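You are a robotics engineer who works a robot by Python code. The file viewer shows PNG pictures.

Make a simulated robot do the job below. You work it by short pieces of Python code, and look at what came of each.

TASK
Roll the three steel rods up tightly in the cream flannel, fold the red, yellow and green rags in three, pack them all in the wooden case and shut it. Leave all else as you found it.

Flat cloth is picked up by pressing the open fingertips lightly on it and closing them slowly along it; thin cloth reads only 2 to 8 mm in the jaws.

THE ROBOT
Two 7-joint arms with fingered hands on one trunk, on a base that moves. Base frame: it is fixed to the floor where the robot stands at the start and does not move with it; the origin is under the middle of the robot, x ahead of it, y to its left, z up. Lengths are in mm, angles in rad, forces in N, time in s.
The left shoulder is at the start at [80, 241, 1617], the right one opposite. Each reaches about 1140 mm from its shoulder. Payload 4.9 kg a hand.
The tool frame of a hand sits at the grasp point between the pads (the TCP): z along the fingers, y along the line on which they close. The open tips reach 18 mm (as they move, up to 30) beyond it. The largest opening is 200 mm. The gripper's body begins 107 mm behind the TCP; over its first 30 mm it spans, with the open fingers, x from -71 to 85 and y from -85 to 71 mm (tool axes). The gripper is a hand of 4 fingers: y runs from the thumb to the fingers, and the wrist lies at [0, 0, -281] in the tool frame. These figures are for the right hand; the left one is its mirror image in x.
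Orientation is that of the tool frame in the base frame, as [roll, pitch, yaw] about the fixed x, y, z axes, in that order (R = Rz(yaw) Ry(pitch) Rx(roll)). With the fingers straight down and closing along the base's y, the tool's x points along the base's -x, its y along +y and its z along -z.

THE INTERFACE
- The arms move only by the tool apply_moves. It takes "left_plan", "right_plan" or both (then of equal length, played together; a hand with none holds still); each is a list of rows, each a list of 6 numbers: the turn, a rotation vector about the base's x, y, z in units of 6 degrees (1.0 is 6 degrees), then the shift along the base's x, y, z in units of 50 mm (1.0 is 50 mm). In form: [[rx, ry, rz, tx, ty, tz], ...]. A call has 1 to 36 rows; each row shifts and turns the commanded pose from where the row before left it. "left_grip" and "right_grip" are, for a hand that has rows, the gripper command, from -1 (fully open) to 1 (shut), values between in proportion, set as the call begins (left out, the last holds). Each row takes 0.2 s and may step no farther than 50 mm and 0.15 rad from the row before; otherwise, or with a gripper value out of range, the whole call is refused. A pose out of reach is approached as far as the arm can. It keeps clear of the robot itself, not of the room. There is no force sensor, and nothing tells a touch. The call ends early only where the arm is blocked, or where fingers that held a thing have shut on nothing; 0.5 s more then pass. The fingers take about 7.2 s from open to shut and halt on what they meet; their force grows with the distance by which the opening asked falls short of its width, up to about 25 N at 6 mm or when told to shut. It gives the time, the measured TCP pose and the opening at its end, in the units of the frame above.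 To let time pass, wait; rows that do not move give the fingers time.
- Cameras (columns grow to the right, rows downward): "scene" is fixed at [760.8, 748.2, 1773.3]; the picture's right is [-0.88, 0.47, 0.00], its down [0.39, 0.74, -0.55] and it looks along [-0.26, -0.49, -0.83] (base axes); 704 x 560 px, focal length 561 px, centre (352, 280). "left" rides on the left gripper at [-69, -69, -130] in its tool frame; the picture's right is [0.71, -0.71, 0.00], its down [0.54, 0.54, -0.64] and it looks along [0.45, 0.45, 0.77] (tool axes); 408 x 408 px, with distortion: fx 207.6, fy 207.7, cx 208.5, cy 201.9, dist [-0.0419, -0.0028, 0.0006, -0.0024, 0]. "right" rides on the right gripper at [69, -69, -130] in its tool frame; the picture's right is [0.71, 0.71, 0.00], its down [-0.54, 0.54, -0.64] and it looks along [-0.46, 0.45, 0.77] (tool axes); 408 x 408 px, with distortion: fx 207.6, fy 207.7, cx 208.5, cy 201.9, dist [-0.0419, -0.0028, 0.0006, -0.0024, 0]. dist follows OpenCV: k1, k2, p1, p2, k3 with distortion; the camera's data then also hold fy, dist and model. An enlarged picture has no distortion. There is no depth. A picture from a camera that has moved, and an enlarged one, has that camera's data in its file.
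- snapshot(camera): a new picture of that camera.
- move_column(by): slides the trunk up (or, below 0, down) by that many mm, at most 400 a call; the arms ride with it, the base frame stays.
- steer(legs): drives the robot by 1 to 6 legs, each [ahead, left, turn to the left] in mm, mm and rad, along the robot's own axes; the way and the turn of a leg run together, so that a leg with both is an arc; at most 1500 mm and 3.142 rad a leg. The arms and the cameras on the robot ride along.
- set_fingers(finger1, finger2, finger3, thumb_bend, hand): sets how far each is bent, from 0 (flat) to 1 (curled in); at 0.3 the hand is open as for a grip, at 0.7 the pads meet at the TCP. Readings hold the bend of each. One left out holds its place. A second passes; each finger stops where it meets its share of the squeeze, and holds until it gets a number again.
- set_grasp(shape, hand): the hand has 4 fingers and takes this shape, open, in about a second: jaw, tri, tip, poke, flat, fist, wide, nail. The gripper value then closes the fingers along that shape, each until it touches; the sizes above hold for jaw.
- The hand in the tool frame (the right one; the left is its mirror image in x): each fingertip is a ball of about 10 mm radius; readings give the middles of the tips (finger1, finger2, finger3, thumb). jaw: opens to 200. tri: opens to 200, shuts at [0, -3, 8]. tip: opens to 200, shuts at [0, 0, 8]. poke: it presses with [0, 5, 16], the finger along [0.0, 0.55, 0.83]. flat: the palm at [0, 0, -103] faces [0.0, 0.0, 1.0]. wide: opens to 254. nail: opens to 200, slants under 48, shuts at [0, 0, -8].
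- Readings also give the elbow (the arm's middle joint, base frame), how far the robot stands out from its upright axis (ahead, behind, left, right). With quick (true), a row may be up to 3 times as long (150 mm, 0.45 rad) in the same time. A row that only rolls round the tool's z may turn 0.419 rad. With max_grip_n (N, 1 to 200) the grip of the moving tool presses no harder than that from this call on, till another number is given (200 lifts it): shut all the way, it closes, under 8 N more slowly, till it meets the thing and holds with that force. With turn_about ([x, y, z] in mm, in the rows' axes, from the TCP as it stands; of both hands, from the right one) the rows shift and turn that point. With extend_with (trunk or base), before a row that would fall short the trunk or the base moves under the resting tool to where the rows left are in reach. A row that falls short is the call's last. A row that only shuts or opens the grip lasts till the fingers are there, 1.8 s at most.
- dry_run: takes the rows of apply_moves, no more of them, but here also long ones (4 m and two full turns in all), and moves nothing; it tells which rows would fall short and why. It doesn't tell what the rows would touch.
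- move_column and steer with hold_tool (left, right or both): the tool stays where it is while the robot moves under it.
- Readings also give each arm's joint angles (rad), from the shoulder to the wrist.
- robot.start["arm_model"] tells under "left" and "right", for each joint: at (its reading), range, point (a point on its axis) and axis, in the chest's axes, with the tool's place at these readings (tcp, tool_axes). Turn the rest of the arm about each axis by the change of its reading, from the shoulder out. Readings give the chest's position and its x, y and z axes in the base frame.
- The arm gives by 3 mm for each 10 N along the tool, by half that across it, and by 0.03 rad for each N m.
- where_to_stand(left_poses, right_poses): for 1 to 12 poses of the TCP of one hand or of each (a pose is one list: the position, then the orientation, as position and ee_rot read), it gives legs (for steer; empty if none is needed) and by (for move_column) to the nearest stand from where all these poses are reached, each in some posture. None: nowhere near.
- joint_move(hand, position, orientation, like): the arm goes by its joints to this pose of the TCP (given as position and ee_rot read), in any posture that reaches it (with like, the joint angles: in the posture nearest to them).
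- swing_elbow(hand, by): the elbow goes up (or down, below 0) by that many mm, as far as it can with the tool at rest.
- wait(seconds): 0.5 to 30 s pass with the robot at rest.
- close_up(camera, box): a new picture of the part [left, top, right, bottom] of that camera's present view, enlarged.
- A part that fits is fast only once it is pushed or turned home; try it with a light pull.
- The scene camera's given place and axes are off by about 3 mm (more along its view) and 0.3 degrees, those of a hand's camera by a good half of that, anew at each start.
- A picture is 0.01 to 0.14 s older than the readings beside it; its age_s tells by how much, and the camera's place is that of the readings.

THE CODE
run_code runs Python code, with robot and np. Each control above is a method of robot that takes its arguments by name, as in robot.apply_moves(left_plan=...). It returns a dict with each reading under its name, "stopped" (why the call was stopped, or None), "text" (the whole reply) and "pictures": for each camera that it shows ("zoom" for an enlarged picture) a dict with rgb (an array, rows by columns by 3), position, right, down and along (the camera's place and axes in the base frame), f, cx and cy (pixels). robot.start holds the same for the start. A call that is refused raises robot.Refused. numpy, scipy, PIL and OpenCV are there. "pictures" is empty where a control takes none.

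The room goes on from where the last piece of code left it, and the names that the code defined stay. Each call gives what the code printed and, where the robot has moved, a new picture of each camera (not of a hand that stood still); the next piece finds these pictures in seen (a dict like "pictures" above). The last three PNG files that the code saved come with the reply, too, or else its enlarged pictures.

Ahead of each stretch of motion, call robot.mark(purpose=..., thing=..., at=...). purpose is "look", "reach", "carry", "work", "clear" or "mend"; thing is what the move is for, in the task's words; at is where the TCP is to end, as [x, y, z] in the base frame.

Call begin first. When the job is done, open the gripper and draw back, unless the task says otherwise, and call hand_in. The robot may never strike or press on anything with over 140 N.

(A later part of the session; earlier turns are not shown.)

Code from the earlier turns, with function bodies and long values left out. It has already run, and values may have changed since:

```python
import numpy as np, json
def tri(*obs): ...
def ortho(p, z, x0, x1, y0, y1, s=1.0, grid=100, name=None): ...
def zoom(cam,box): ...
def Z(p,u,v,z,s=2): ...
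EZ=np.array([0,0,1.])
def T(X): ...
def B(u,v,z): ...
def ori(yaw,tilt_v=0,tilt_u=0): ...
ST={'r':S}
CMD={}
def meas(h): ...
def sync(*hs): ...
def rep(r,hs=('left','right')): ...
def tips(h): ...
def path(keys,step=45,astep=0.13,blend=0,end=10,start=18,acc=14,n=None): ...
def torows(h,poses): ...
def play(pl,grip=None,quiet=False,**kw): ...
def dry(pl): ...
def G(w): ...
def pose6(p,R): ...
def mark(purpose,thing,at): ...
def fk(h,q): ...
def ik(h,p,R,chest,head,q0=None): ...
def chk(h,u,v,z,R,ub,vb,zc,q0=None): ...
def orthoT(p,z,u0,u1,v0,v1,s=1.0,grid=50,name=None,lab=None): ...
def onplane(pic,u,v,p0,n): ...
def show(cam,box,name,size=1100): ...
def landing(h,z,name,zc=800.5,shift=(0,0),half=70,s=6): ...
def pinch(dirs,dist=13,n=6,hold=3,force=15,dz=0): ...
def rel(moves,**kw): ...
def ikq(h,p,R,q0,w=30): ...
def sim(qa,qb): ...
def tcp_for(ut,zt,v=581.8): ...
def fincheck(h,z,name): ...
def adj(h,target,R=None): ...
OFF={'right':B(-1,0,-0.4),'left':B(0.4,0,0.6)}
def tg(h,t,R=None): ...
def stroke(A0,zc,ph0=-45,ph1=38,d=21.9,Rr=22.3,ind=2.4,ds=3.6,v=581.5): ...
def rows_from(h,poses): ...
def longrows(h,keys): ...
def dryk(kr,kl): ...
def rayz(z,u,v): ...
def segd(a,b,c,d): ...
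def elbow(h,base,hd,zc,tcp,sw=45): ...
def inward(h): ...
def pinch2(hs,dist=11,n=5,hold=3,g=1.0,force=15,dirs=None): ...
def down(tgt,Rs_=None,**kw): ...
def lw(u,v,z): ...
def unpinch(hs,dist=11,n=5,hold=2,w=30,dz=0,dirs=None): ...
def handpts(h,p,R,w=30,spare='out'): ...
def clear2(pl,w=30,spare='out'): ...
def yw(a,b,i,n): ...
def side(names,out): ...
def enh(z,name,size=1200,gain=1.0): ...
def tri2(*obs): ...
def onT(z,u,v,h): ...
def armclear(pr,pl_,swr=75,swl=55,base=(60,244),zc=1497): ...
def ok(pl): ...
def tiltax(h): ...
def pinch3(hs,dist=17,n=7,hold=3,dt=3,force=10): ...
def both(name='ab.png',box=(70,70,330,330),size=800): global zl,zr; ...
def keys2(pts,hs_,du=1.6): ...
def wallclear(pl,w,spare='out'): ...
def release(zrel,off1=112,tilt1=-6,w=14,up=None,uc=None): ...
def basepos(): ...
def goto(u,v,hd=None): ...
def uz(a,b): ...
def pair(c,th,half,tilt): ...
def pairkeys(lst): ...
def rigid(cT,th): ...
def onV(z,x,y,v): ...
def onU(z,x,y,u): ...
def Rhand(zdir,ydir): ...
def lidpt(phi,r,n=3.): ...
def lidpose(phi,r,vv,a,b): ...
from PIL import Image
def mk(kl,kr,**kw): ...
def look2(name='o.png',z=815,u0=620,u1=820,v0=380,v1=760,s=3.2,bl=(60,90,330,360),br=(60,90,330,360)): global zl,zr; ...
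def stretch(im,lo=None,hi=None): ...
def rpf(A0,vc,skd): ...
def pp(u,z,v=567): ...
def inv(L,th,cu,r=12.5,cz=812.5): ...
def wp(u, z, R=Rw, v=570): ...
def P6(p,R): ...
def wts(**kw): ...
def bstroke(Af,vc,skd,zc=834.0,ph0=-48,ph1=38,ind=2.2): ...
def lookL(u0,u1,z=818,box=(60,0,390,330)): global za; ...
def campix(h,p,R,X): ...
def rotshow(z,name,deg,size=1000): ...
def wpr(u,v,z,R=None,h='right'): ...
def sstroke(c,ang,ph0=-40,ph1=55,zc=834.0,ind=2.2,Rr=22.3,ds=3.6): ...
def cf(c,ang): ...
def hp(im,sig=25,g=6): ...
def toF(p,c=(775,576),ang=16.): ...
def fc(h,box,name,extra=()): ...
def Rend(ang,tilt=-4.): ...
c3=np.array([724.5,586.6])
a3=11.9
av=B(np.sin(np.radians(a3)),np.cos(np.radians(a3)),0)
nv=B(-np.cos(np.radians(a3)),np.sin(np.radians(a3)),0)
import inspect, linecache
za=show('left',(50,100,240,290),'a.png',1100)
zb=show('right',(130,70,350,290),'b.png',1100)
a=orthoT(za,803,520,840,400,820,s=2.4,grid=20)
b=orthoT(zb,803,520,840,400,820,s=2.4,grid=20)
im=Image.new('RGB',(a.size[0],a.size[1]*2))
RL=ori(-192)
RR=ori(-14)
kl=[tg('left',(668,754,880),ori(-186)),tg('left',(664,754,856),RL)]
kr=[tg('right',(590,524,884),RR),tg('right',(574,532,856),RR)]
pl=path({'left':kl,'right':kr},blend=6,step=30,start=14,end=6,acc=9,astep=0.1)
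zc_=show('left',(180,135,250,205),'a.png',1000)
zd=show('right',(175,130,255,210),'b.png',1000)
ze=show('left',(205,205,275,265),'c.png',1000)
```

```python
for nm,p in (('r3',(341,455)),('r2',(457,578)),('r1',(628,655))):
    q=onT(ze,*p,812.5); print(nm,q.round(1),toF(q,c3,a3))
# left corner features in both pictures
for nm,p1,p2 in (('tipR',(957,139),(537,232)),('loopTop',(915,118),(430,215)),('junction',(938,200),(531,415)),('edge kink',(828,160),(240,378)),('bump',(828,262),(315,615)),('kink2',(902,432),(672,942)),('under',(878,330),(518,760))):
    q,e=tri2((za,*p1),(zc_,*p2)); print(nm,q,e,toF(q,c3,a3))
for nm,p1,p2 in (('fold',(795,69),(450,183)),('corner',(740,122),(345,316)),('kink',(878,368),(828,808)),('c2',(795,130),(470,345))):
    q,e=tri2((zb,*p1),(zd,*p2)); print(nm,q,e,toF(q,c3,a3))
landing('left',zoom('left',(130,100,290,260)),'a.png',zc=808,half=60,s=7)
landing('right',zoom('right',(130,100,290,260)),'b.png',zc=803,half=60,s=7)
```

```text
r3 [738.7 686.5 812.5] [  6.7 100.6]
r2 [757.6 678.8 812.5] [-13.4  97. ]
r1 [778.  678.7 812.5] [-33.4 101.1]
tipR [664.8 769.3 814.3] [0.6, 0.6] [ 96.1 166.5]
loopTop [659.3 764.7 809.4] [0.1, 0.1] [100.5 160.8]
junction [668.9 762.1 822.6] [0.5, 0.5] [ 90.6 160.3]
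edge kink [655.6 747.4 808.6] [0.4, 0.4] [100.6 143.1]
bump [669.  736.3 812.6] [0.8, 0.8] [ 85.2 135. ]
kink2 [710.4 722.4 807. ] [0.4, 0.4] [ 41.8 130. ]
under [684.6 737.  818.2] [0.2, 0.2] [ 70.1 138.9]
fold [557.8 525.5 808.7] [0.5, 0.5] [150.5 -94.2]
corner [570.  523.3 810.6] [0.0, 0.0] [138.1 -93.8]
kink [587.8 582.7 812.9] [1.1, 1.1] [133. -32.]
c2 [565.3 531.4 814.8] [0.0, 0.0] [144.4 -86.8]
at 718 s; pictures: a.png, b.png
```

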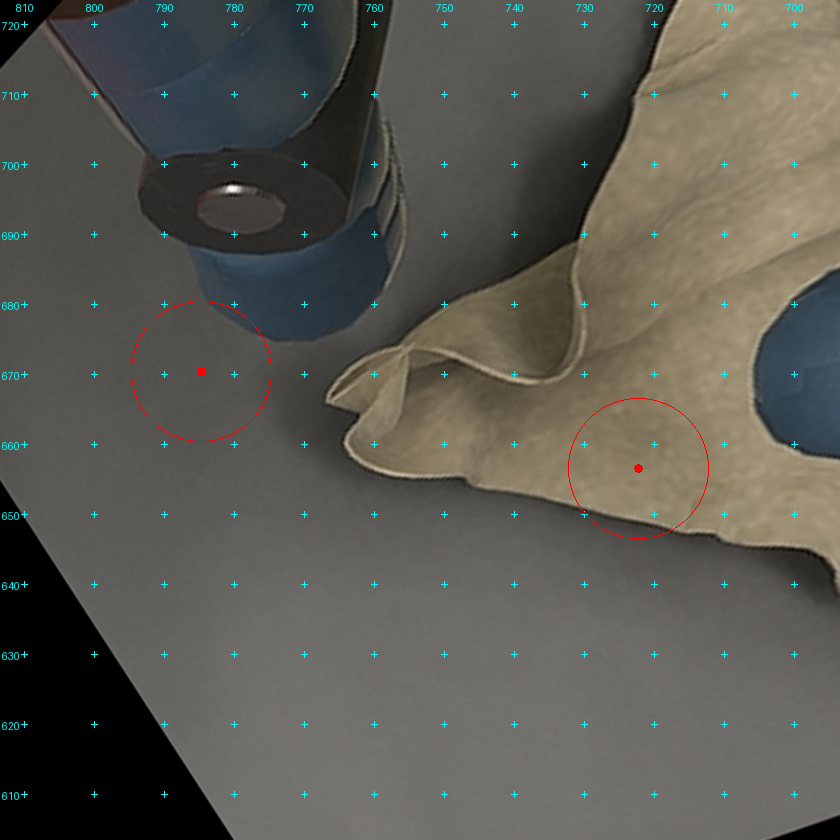

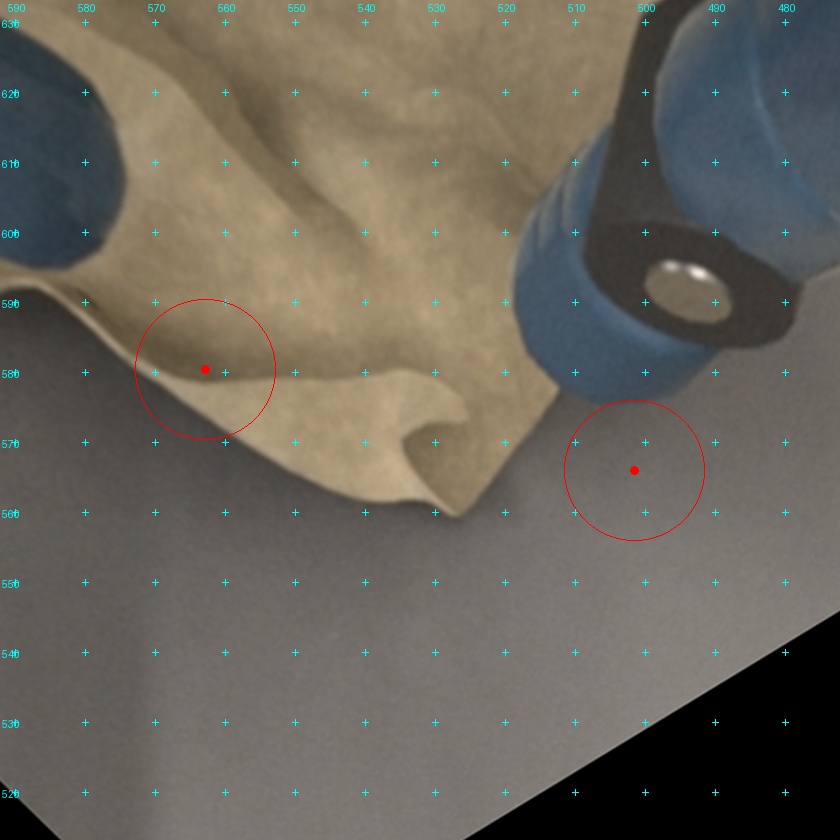

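```python
for h in ('left','right'): OFF[h]=meas(h)[0]-CMD[h][0]
kl=[tg('left',(665,760,836),RL),tg('left',(665,760.5,819.5),RL)]
kr=[tg('right',(572.5,530,836),RR),tg('right',(572,529,818.4),RR)]
pl=path({'left':kl,'right':kr},blend=2,step=16,start=12,end=3,acc=5)
print(len(pl['left']))
r=play(pl,grip={'left':G(36),'right':G(38)})
print(np.round(tips('left'),1),np.round(tips('right'),1))
both('ab.png',box=(130,105,270,245),size=800)
```

```text
5
left t=719.7 T [665.2 760.8 819.5] err [ 1.   0.4 -1.6] rot err 0.1 w 36.3 tip bend [0.0, 0.64, 0.0, 0.63] q [0.723, 1.279, -2.211, 1.611, 1.183, -0.976, -0.667]
right t=719.7 T [572.3 528.6 819.3] err [-0.5  2.2 -0.1] rot err 0.3 w 36.8 tip bend [0.0, 0.64, 0.0, 0.63] q [0.408, 1.201, -2.176, 1.714, 1.051, -1.08, 0.222]
[[526.5 790.4 828.3]
 [659.3 734.  812.3]
 [807.3 730.6 832.2]
 [670.4 787.  811.3]] [[433.7 562.4 828.7]
 [578.3 553.8 812.1]
 [713.3 494.3 832.6]
 [566.5 502.2 810.8]]
at 720 s; pictures: scene, right, left, ab.png
```

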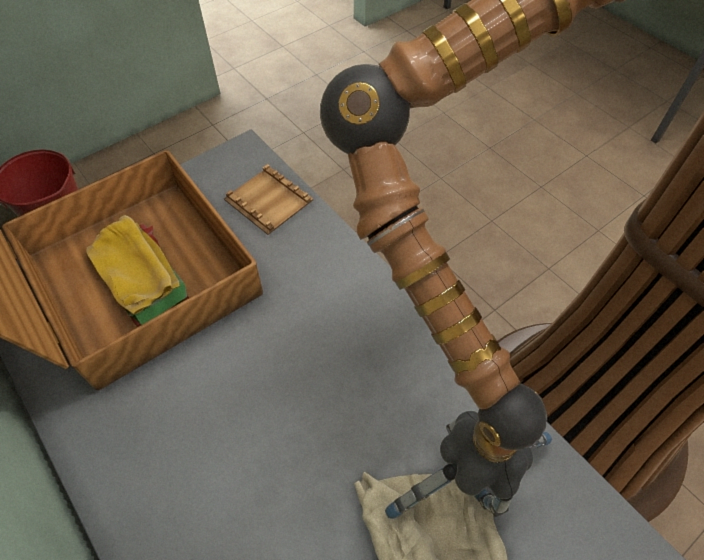

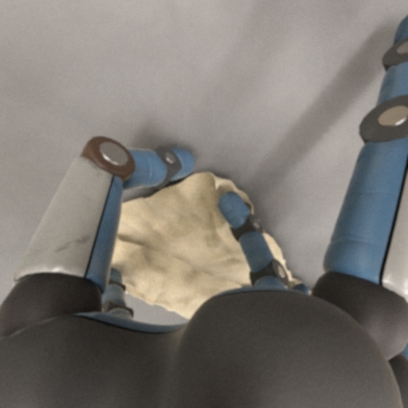

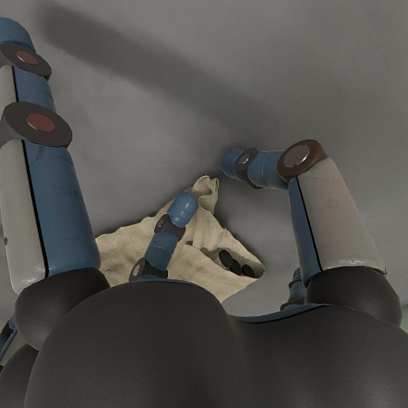

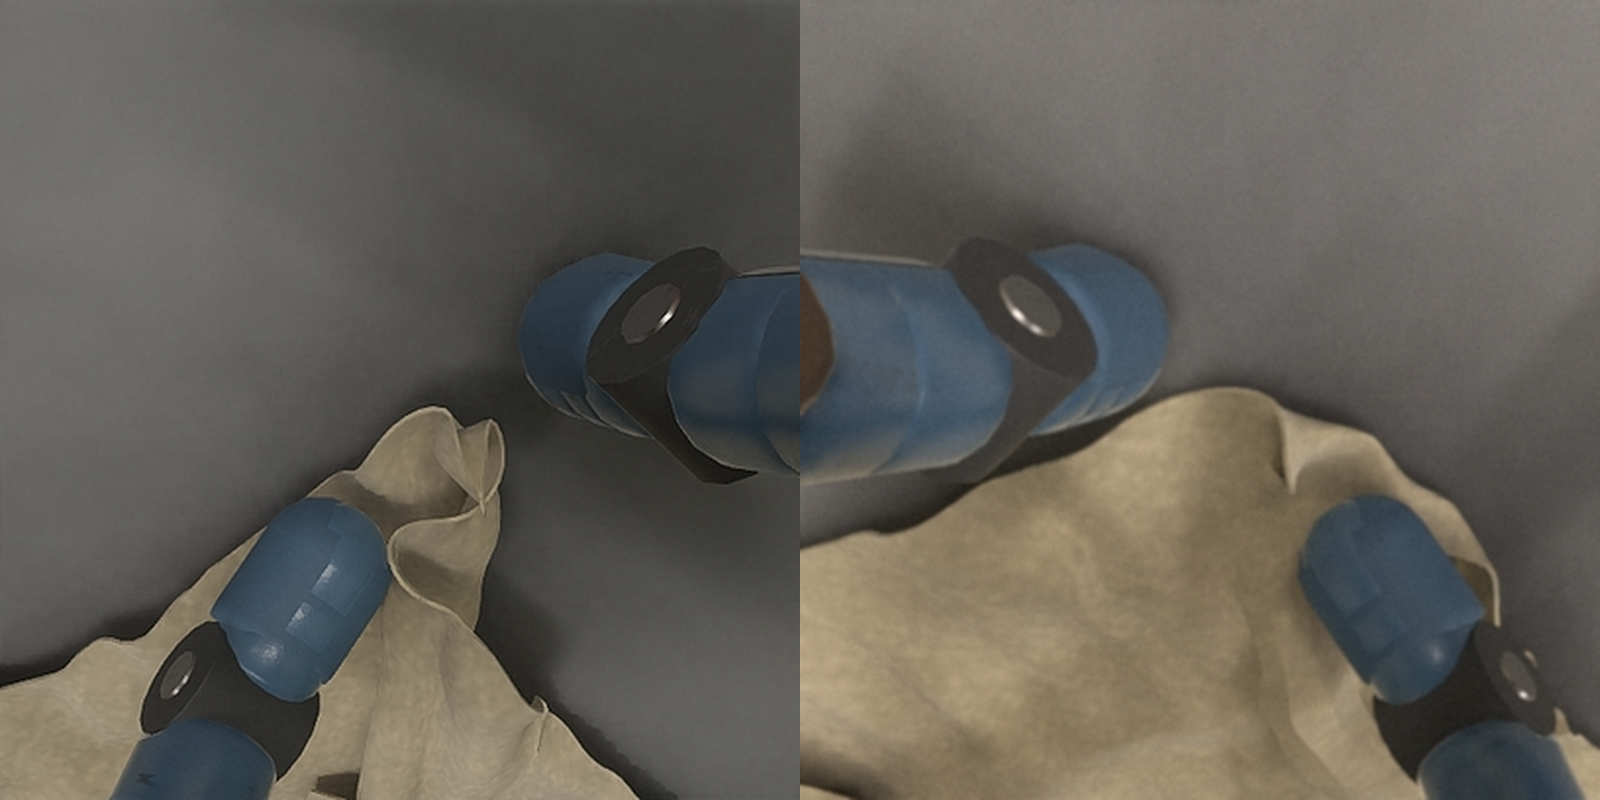

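```python
pL,RLc=CMD['left'];pR,RRc=CMD['right'];dL=inward('left');dR=inward('right')
rl=[(pL+dL*6*min(1,(i+1)/6),RLc) for i in range(8)]
rr=[(pR+dR*5*min(1,(i+1)/6),RRc) for i in range(8)]
for z,o in ((3,0.5),(10,2),(19,5),(26,8)):
    rl.append((rl[7][0]+EZ*z-nv*o*0.5-av*o*0.8,RLc)); rr.append((rr[7][0]+EZ*z*1.15-nv*o*0.3-av*o*1.6,RRc))
mark('work','cream flannel: wrap its near flap over the rods',rl[-1][0])
r=play({'left':rl,'right':rr},grip={'left':1.0,'right':1.0},max_grip_n=14)
both('ab.png',box=(70,60,350,340),size=800)
```

```text
left t=724.6 T [667.1 747.3 846. ] err [ 1.5 -0.1 -1.1] rot err 0.1 w 0.0 tip bend [0.26, 0.69, 0.26, 0.7] q [0.717, 1.306, -2.178, 1.66, 1.194, -1.016, -0.639]
right t=724.6 T [573.5 519.7 848.9] err [-0.2  1.5 -0.4] rot err 0.3 w 0.0 tip bend [0.17, 0.71, 0.25, 0.7] q [0.445, 1.239, -2.157, 1.784, 1.068, -1.114, 0.225]
at 725 s; pictures: scene, right, left, ab.png
```

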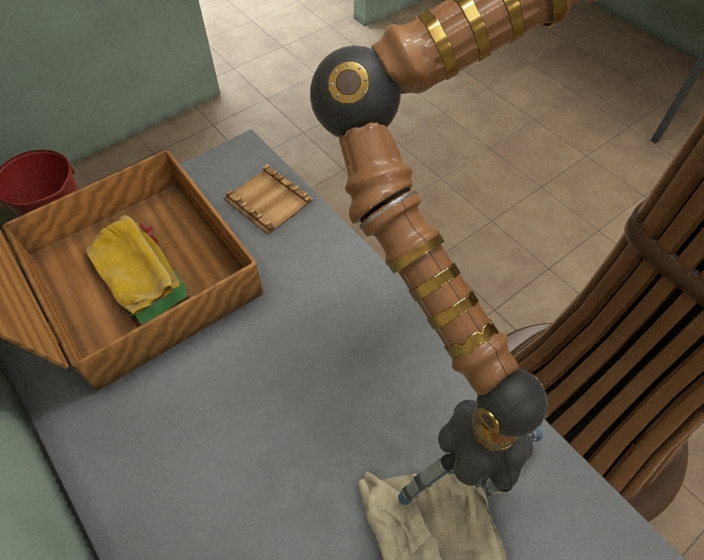

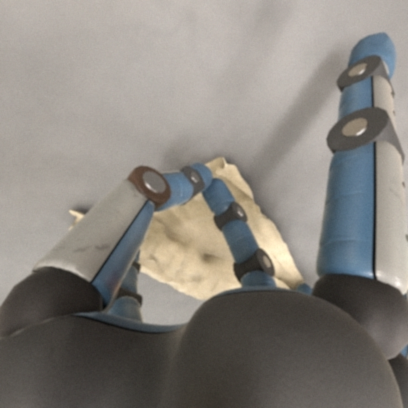

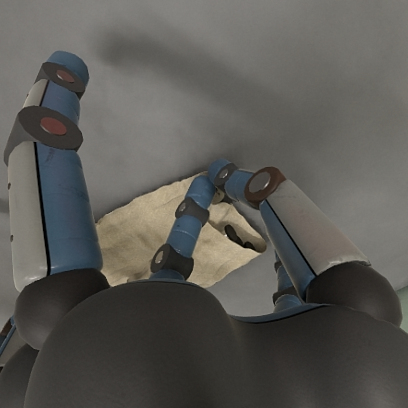

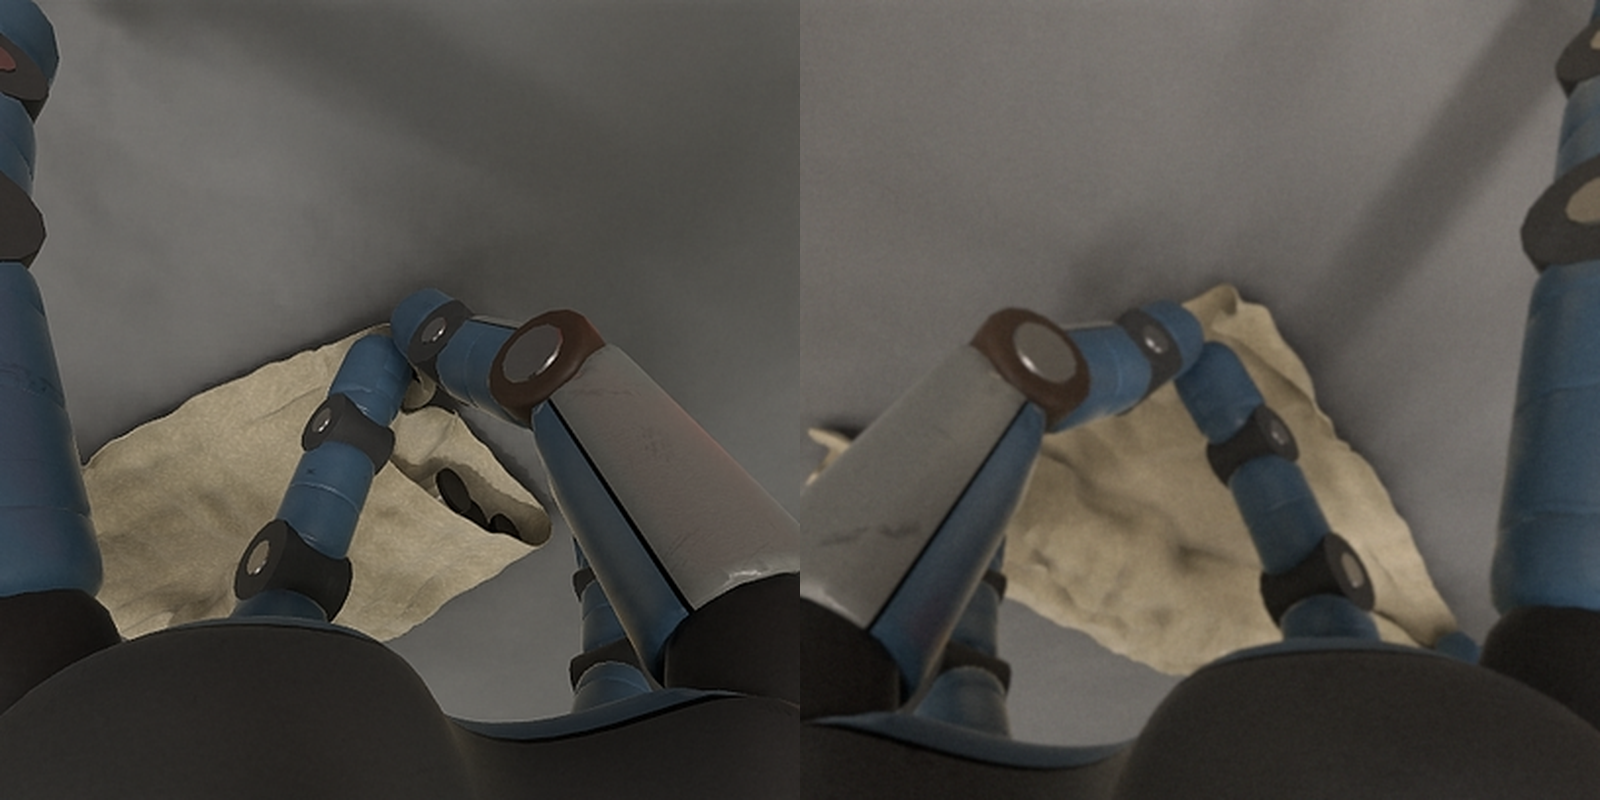

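```python
zf=show('left',(170,135,260,225),'a.png',900); zg=show('right',(165,130,255,220),'b.png',900)
print(ST['r']['right_fingertips'],ST['r']['left_fingertips'])
stretch(orthoT(zoom('right',(120,110,320,310)),805,540,680,470,610,s=6,grid=10)).save('c.png')
```

```text
[[126.9, -0.3, 1.0], [0.1, 7.3, 7.6], [-117.5, -0.1, 5.8], [0.4, -8.0, 8.7]] [[-115.4, 1.2, 7.3], [-0.3, 6.7, 10.3], [115.7, -0.4, 6.2], [-0.3, -13.6, 12.1]]
at 725 s; pictures: a.png, b.png, c.png
```

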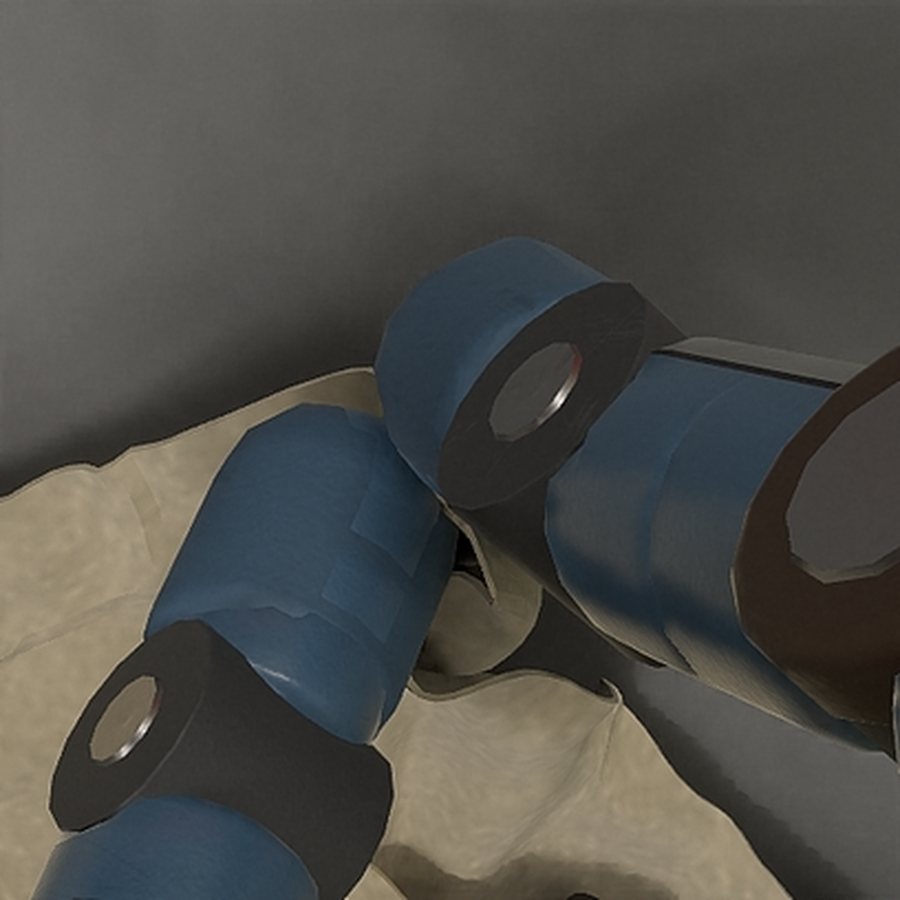

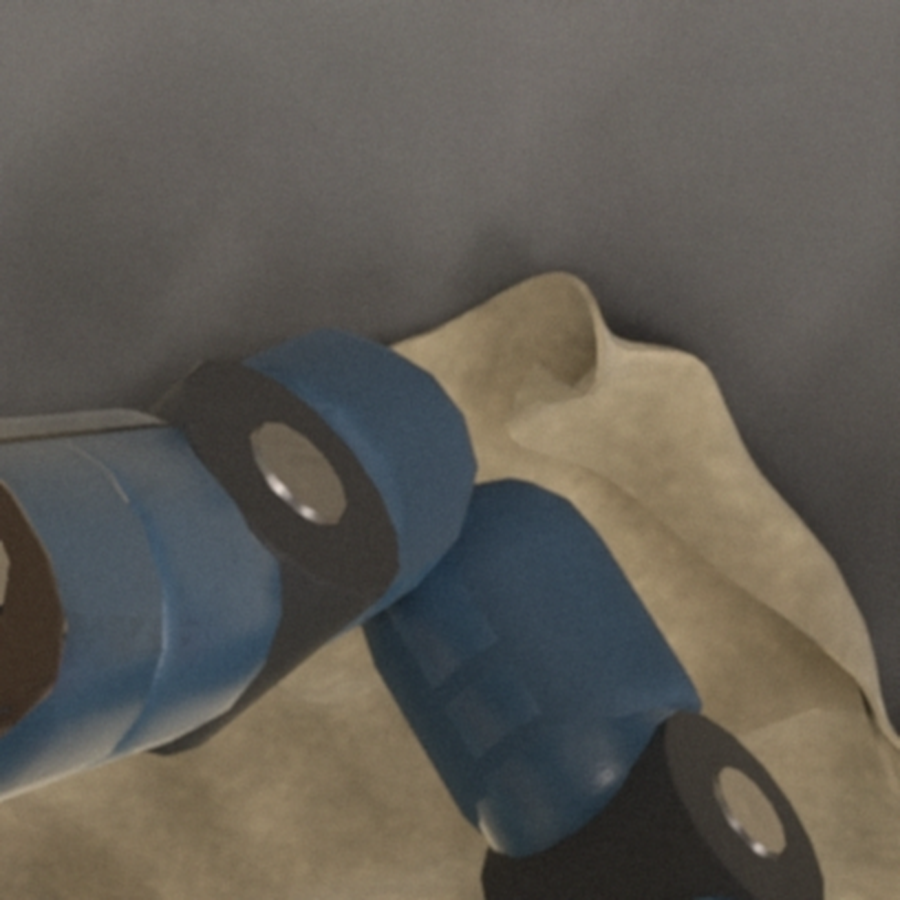

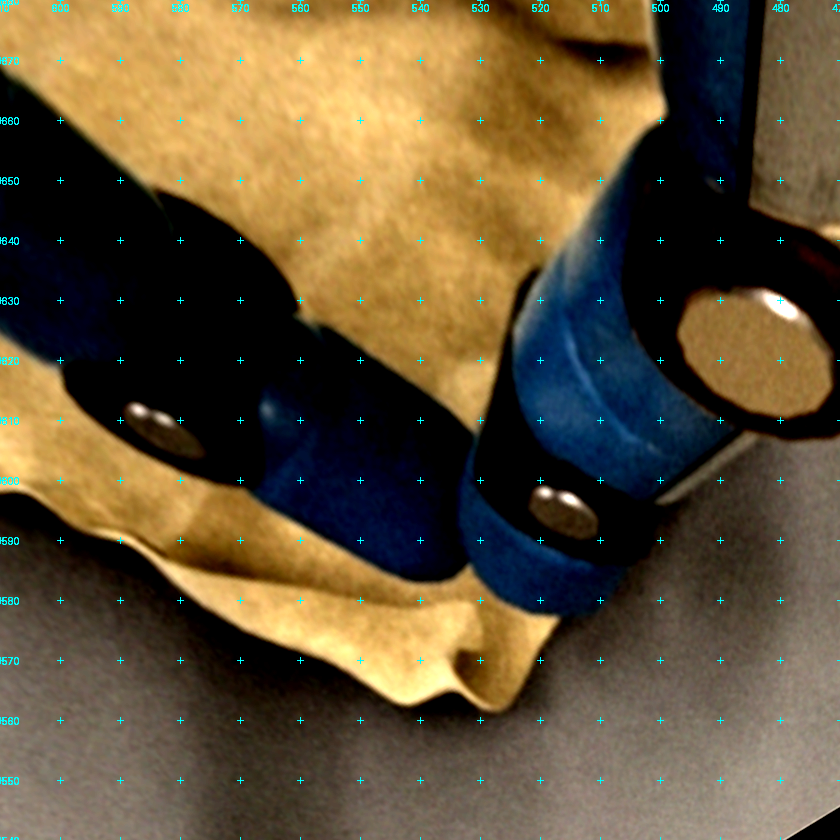

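```python
OFF['right']=meas('right')[0]-CMD['right'][0]
RR=ori(-55)
kr=[tg('right',(571,526,850),ori(-38)),tg('right',(569.5,530,842),RR),tg('right',(569.5,530.5,830),RR)]
pl=path({'right':kr},blend=2,step=25,start=14,end=5,acc=8,astep=0.11)
print(len(pl['right']),ok(pl),clear2(pl,38,'out'))
mark('mend','cream flannel: right corner of its near flap',B(569.5,530.5,818))
if min(clear2(pl,38,'out'))>=12:
    r=play(pl,grip={'right':G(38)})
    zg=show('right',(140,110,280,250),'a.png',900); landing('right',zg,'b.png',zc=804,half=60,s=7)
    print(np.round(tips('right'),1))
```

```text
9 True [95, 93, 92, 92, 93, 94, 97, 98, 98]
right t=726.9 T [569.3 531.4 829.7] err [-0.5  2.4 -0.7] rot err 0.3 w 38.9 tip bend [0.0, 0.62, 0.0, 0.62] q [0.494, 1.089, -2.07, 1.744, 0.97, -1.223, 0.862]
[[485.2 650.7 842.9]
 [592.6 548.3 821.9]
 [653.4 413.1 842.5]
 [545.8 515.  822.7]]
at 727 s; pictures: scene, right, a.png, b.png
```

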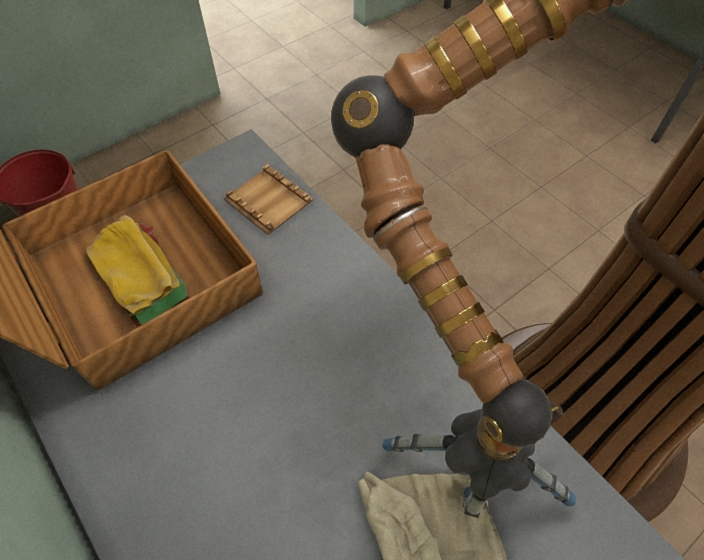

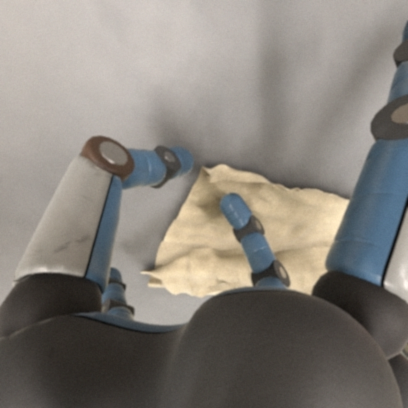

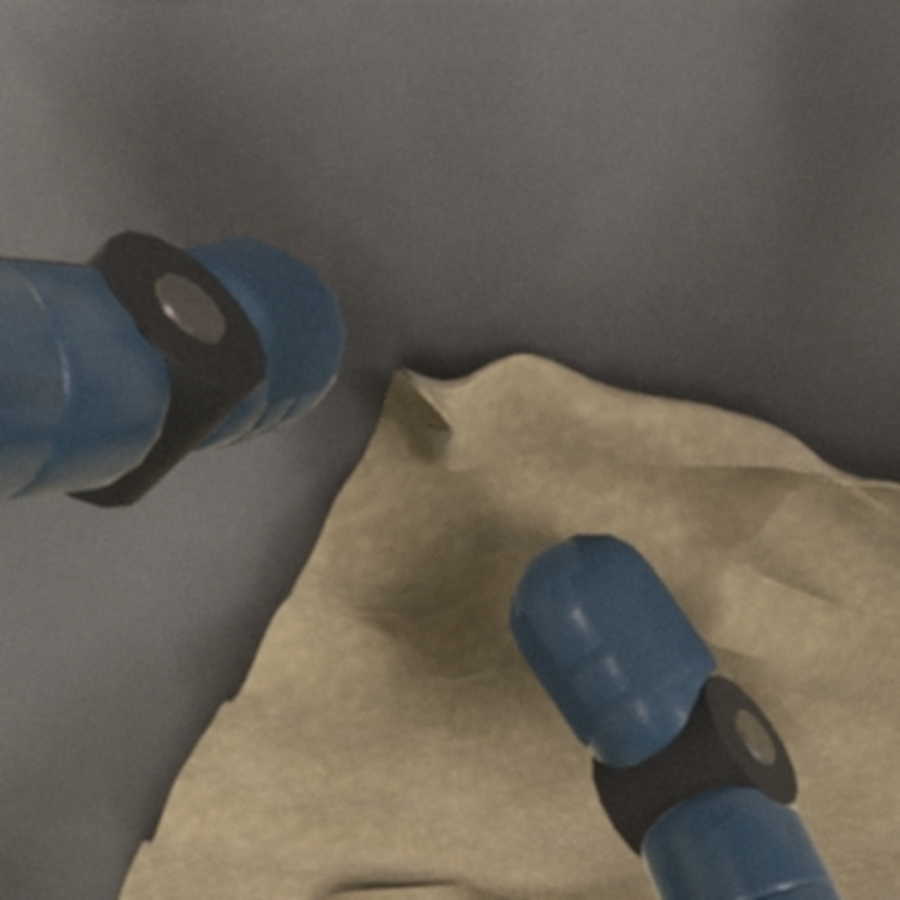

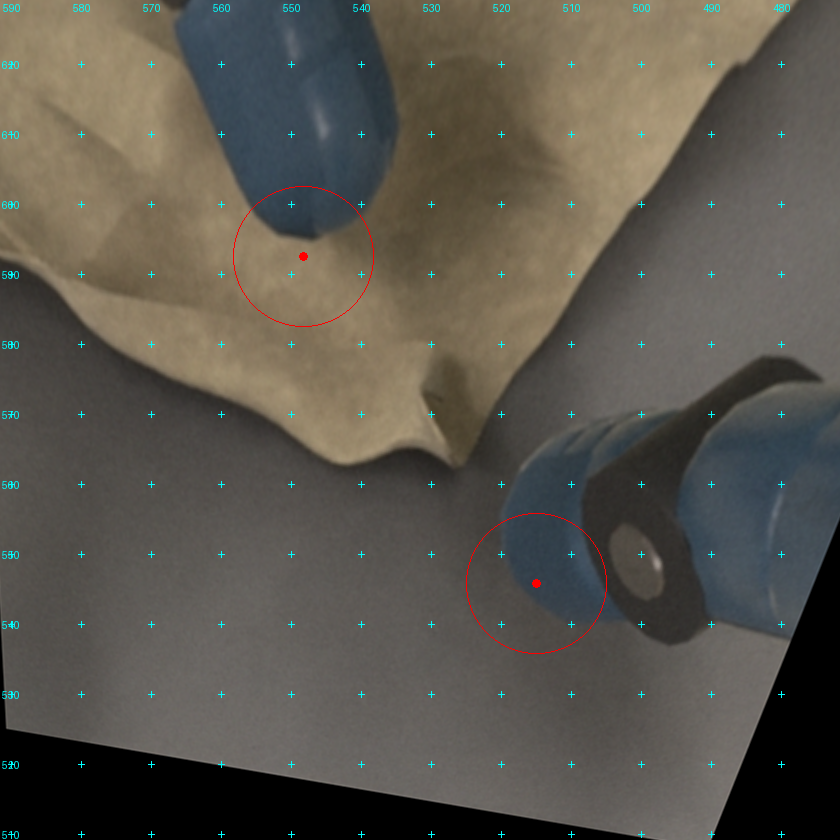

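```python
OFF['right']=meas('right')[0]-CMD['right'][0]
r=play(path({'right':[tg('right',(573.5,533,824),RR),tg('right',(574,533,817.2),RR)]},n=3,step=8,start=6,end=2,acc=3))
print(np.round(tips('right')[[1,3]],1))
pR,RRc=CMD['right'];dR=inward('right')
rr=[(pR+dR*10*min(1,(i+1)/6.5),RRc) for i in range(9)]
r=play({'right':rr},grip={'right':1.0},max_grip_n=14)
print(r['right_fingertips'])
zg=show('right',(160,125,260,225),'a.png',900)
```

```text
right t=727.8 T [574.1 532.2 819.3] err [-0.4  1.6  1.4] rot err 0.3 w 39.1 tip bend [0.0, 0.62, 0.0, 0.62] q [0.478, 1.086, -2.077, 1.707, 0.976, -1.201, 0.85]
[[597.4 549.1 811.5]
 [551.6 514.8 811.1]]
right t=730.0 T [581.6 538.8 821.5] err [-1.   2.5  3.6] rot err 0.4 w 0.0 tip bend [0.0, 0.69, 0.0, 0.7] q [0.461, 1.086, -2.058, 1.684, 0.991, -1.203, 0.836]
[[143.1, 0.8, -11.6], [0.7, 7.7, 10.3], [-142.8, -0.2, -11.1], [-0.4, -5.0, 11.1]]
at 730 s; pictures: scene, right, a.png
```

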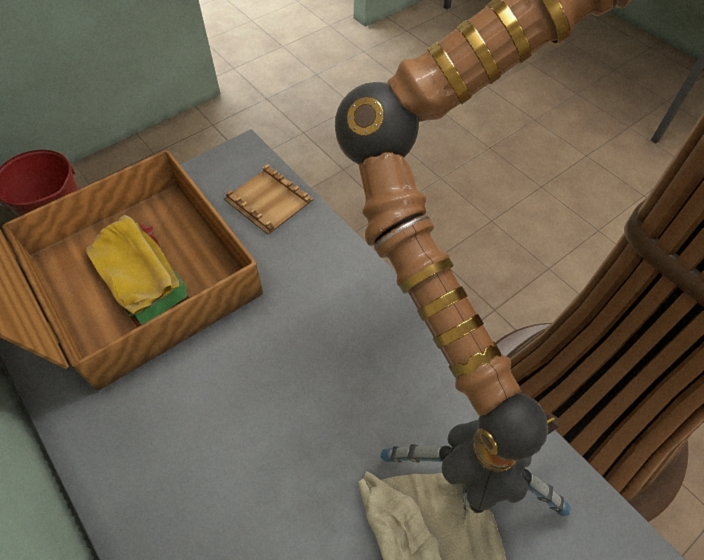

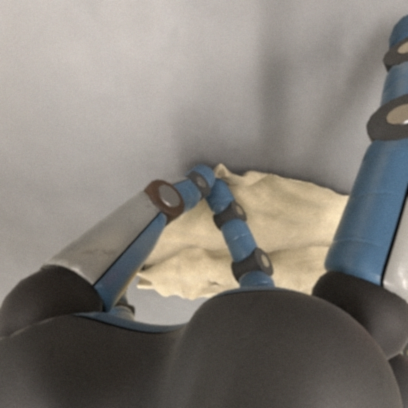

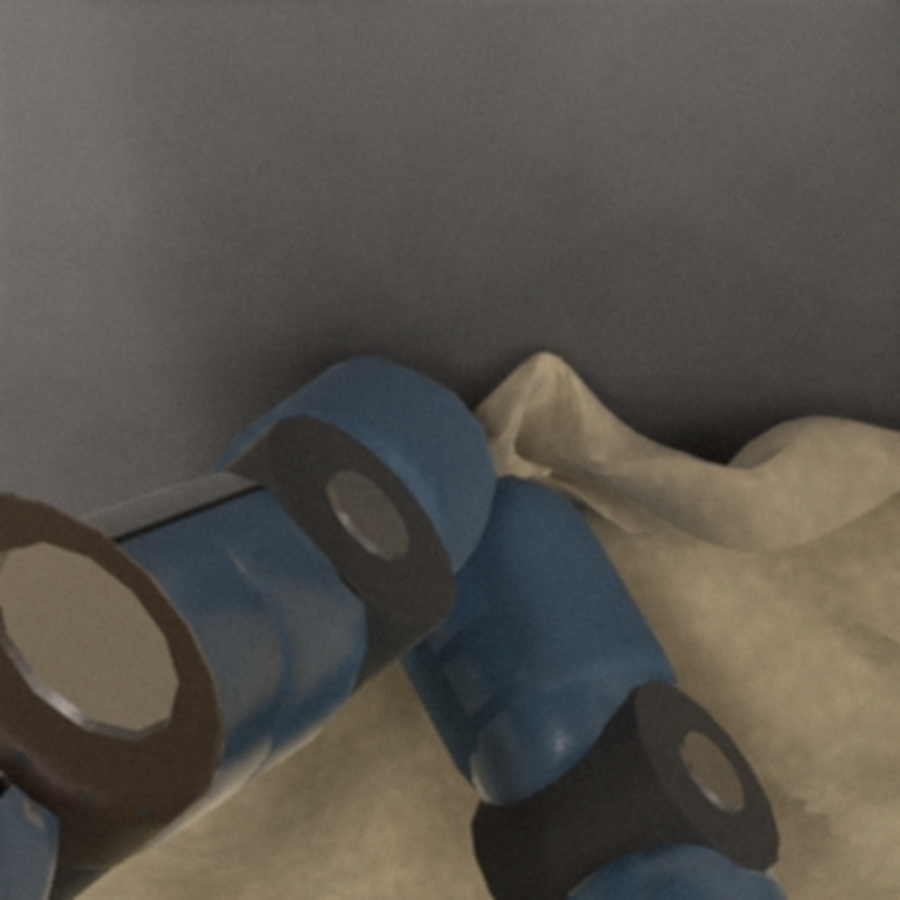

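```python
pR,RRc=CMD['right']
rr=[(pR+EZ*z-av*o-nv*o*0.2,RRc) for z,o in ((4,0),(10,1),(18,3),(25,6),(29,8))]
r=play({'right':rr})
print(r['right_fingertips'])
zg=show('right',(140,110,290,260),'a.png',900)
```

```text
right t=731.6 T [582.6 529.9 846. ] err [ 0.1  1.8 -0.9] rot err 0.3 w 0.0 tip bend [0.12, 0.7, 0.13, 0.7] q [0.494, 1.115, -2.046, 1.749, 1.0, -1.236, 0.843]
[[133.7, -0.1, -2.6], [0.2, 7.3, 9.2], [-133.9, 0.7, -3.5], [0.0, -7.7, 9.4]]
at 732 s; pictures: scene, right, a.png
```

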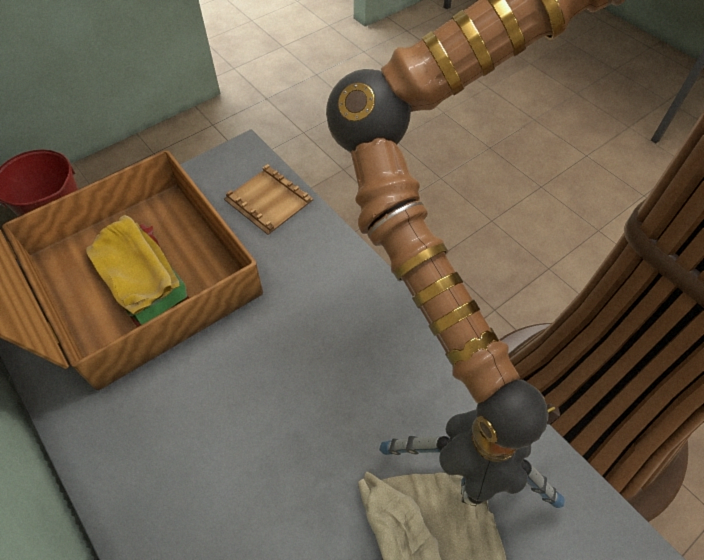

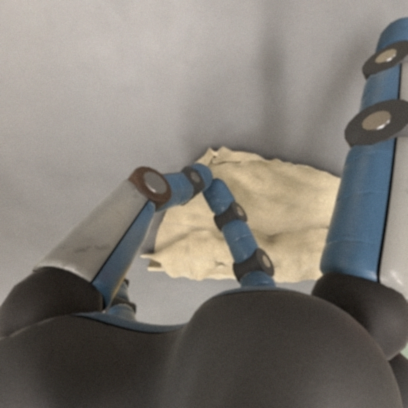

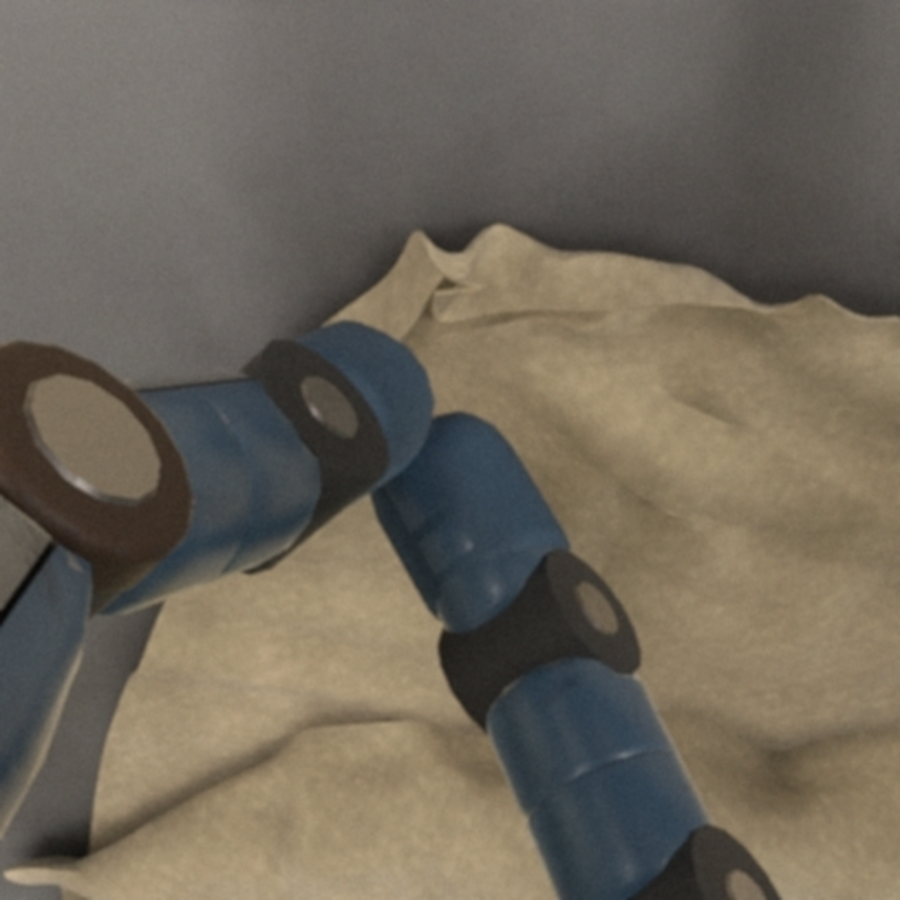

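```python
import re
ks=sorted([k for k in linecache.cache if k.startswith('code')],key=lambda s:int(s[4:]) if s[4:].isdigit() else -1)
idx=[i for i,k in enumerate(ks) if re.search(r"':1\.0|':1[,}]",''.join(linecache.cache[k][2])) and 'grip' in ''.join(linecache.cache[k][2])]
print([ks[i] for i in idx])
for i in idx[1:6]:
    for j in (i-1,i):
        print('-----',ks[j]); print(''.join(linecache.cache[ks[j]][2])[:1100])
stretch(orthoT(zoom('right',(120,110,320,310)),804,540,700,440,620,s=5.5,grid=10)).save('c.png')
```

```text
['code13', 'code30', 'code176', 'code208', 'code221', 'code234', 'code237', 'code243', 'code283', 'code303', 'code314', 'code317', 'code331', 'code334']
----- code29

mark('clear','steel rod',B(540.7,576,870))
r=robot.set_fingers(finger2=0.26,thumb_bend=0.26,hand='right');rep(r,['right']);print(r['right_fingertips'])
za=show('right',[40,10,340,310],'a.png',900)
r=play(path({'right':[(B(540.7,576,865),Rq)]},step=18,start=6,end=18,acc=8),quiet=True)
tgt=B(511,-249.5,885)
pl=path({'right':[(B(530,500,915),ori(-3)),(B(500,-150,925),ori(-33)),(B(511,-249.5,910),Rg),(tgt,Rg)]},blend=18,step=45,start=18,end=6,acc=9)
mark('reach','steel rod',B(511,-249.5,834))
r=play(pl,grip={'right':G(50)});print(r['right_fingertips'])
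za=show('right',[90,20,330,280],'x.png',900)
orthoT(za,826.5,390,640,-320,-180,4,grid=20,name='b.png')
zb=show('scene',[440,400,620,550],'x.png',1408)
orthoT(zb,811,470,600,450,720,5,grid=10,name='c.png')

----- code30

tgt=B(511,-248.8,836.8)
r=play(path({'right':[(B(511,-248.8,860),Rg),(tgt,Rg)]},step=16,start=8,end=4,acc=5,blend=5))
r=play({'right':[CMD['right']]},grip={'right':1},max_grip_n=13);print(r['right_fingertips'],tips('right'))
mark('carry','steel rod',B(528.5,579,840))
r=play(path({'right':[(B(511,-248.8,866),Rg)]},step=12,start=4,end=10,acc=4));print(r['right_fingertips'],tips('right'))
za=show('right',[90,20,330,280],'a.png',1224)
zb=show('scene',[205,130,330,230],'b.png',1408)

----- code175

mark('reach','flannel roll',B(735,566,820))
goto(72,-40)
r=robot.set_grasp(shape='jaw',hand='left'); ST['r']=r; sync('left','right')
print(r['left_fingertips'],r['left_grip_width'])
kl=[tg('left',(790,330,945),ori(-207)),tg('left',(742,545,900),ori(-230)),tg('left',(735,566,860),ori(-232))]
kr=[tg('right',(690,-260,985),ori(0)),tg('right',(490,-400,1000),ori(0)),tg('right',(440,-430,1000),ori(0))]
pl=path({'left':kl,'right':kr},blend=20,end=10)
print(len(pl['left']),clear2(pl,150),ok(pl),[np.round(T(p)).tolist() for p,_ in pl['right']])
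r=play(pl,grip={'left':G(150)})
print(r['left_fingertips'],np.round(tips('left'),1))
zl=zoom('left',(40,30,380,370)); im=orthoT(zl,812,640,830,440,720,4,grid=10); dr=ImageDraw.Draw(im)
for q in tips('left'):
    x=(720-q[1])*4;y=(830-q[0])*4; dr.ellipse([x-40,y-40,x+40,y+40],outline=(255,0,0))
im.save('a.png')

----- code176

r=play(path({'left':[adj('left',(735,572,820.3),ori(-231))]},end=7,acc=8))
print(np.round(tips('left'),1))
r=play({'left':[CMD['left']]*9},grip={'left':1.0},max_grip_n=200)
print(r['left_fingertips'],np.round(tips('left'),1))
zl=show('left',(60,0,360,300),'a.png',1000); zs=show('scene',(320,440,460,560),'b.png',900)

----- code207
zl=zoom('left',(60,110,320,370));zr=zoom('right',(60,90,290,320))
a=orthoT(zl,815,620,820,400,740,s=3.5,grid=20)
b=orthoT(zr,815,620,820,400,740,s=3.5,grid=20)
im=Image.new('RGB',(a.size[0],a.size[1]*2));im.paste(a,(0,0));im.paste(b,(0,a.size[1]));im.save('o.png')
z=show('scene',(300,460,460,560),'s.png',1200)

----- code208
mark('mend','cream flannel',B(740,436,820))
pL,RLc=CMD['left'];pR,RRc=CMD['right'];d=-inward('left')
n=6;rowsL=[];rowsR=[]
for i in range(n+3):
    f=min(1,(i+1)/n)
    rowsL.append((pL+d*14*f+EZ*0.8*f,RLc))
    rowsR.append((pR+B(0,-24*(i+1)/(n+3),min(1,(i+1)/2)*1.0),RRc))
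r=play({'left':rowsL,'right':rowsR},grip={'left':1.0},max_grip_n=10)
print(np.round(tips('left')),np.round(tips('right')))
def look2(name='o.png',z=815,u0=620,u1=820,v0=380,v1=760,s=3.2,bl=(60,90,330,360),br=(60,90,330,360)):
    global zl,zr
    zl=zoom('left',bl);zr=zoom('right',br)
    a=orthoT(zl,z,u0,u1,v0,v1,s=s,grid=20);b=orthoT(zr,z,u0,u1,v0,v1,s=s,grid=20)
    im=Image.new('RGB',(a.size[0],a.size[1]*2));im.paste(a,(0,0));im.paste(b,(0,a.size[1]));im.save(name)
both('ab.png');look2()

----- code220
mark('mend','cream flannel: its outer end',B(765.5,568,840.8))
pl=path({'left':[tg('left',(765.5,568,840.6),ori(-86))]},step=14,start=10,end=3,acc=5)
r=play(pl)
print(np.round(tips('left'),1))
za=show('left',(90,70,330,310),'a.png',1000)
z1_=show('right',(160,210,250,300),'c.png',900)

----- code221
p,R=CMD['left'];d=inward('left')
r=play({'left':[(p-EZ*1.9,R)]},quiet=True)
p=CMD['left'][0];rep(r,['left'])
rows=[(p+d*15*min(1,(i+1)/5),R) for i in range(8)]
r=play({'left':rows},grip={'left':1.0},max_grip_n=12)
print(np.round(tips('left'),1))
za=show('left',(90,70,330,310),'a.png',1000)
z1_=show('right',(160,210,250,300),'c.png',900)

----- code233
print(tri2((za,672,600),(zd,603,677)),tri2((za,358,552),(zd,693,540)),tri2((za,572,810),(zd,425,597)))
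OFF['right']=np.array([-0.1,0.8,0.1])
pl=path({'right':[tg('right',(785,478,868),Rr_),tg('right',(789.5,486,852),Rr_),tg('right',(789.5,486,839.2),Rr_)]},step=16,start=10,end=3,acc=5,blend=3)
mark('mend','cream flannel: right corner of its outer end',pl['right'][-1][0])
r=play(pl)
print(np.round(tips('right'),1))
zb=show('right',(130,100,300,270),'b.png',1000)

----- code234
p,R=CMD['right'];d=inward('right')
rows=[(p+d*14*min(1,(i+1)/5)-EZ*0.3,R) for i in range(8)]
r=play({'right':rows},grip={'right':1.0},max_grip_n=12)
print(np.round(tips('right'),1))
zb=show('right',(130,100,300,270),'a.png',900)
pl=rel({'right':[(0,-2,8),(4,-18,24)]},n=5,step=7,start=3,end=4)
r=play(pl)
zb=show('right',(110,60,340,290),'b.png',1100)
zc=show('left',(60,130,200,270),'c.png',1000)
at 732 s; pictures: c.png
```

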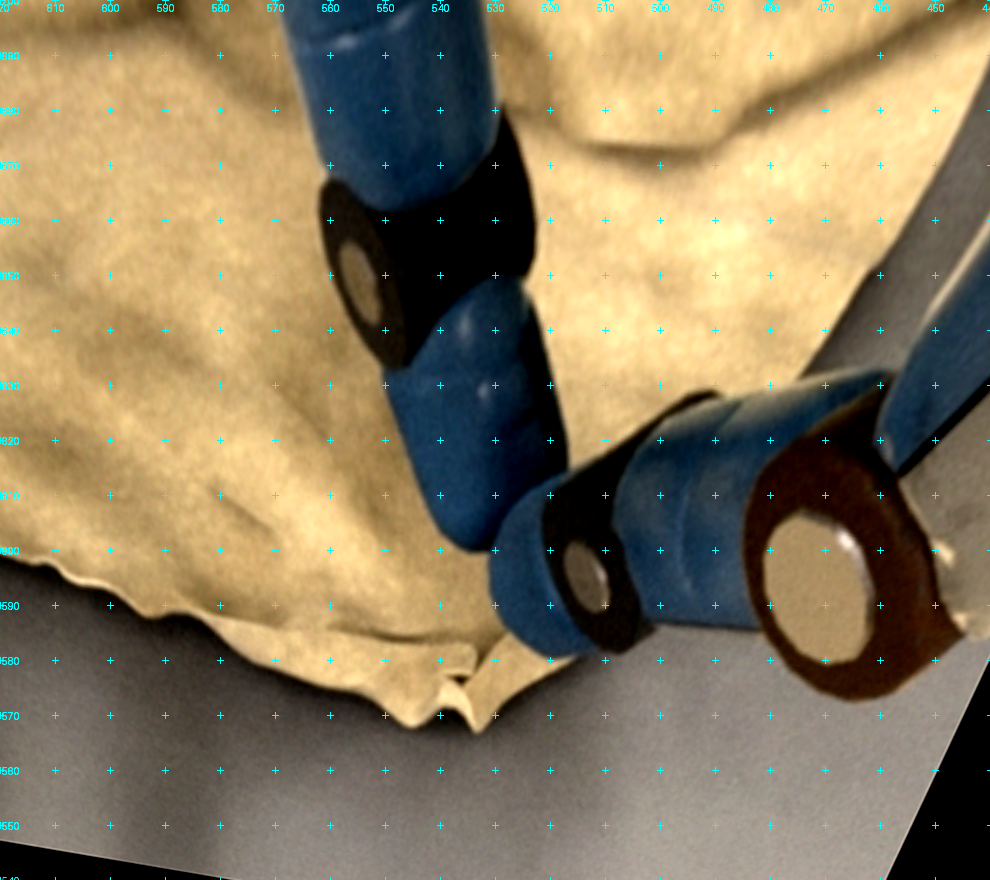

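```python
OFF['right']=meas('right')[0]-CMD['right'][0]
RR=ori(-23)
kr=[tg('right',(592,531,846),ori(-38)),tg('right',(598,531,840),RR),tg('right',(598,531,832),RR)]
pl=path({'right':kr},blend=2,step=20,start=10,end=4,acc=6,astep=0.1)
print(len(pl['right']),ok(pl),min(clear2(pl,50,'out')))
mark('mend','cream flannel: right corner of its near flap',B(598,531,818))
r=play(pl,grip={'right':G(50)})
zg=show('right',(130,100,290,260),'a.png',900); landing('right',zg,'b.png',zc=803,half=60,s=7)
print(np.round(tips('right'),1))
```

```text
9 True 68
right t=734.2 T [598.3 531.3 832. ] err [ 0.4  2.  -0.9] rot err 0.3 w 50.5 tip bend [0.0, 0.6, 0.0, 0.6] q [0.419, 1.19, -2.115, 1.677, 1.082, -1.117, 0.302]
[[465.2 586.9 842.8]
 [611.  562.4 823.7]
 [732.7 474.6 845.5]
 [585.  499.3 824. ]]
at 734 s; pictures: scene, right, a.png, b.png
```

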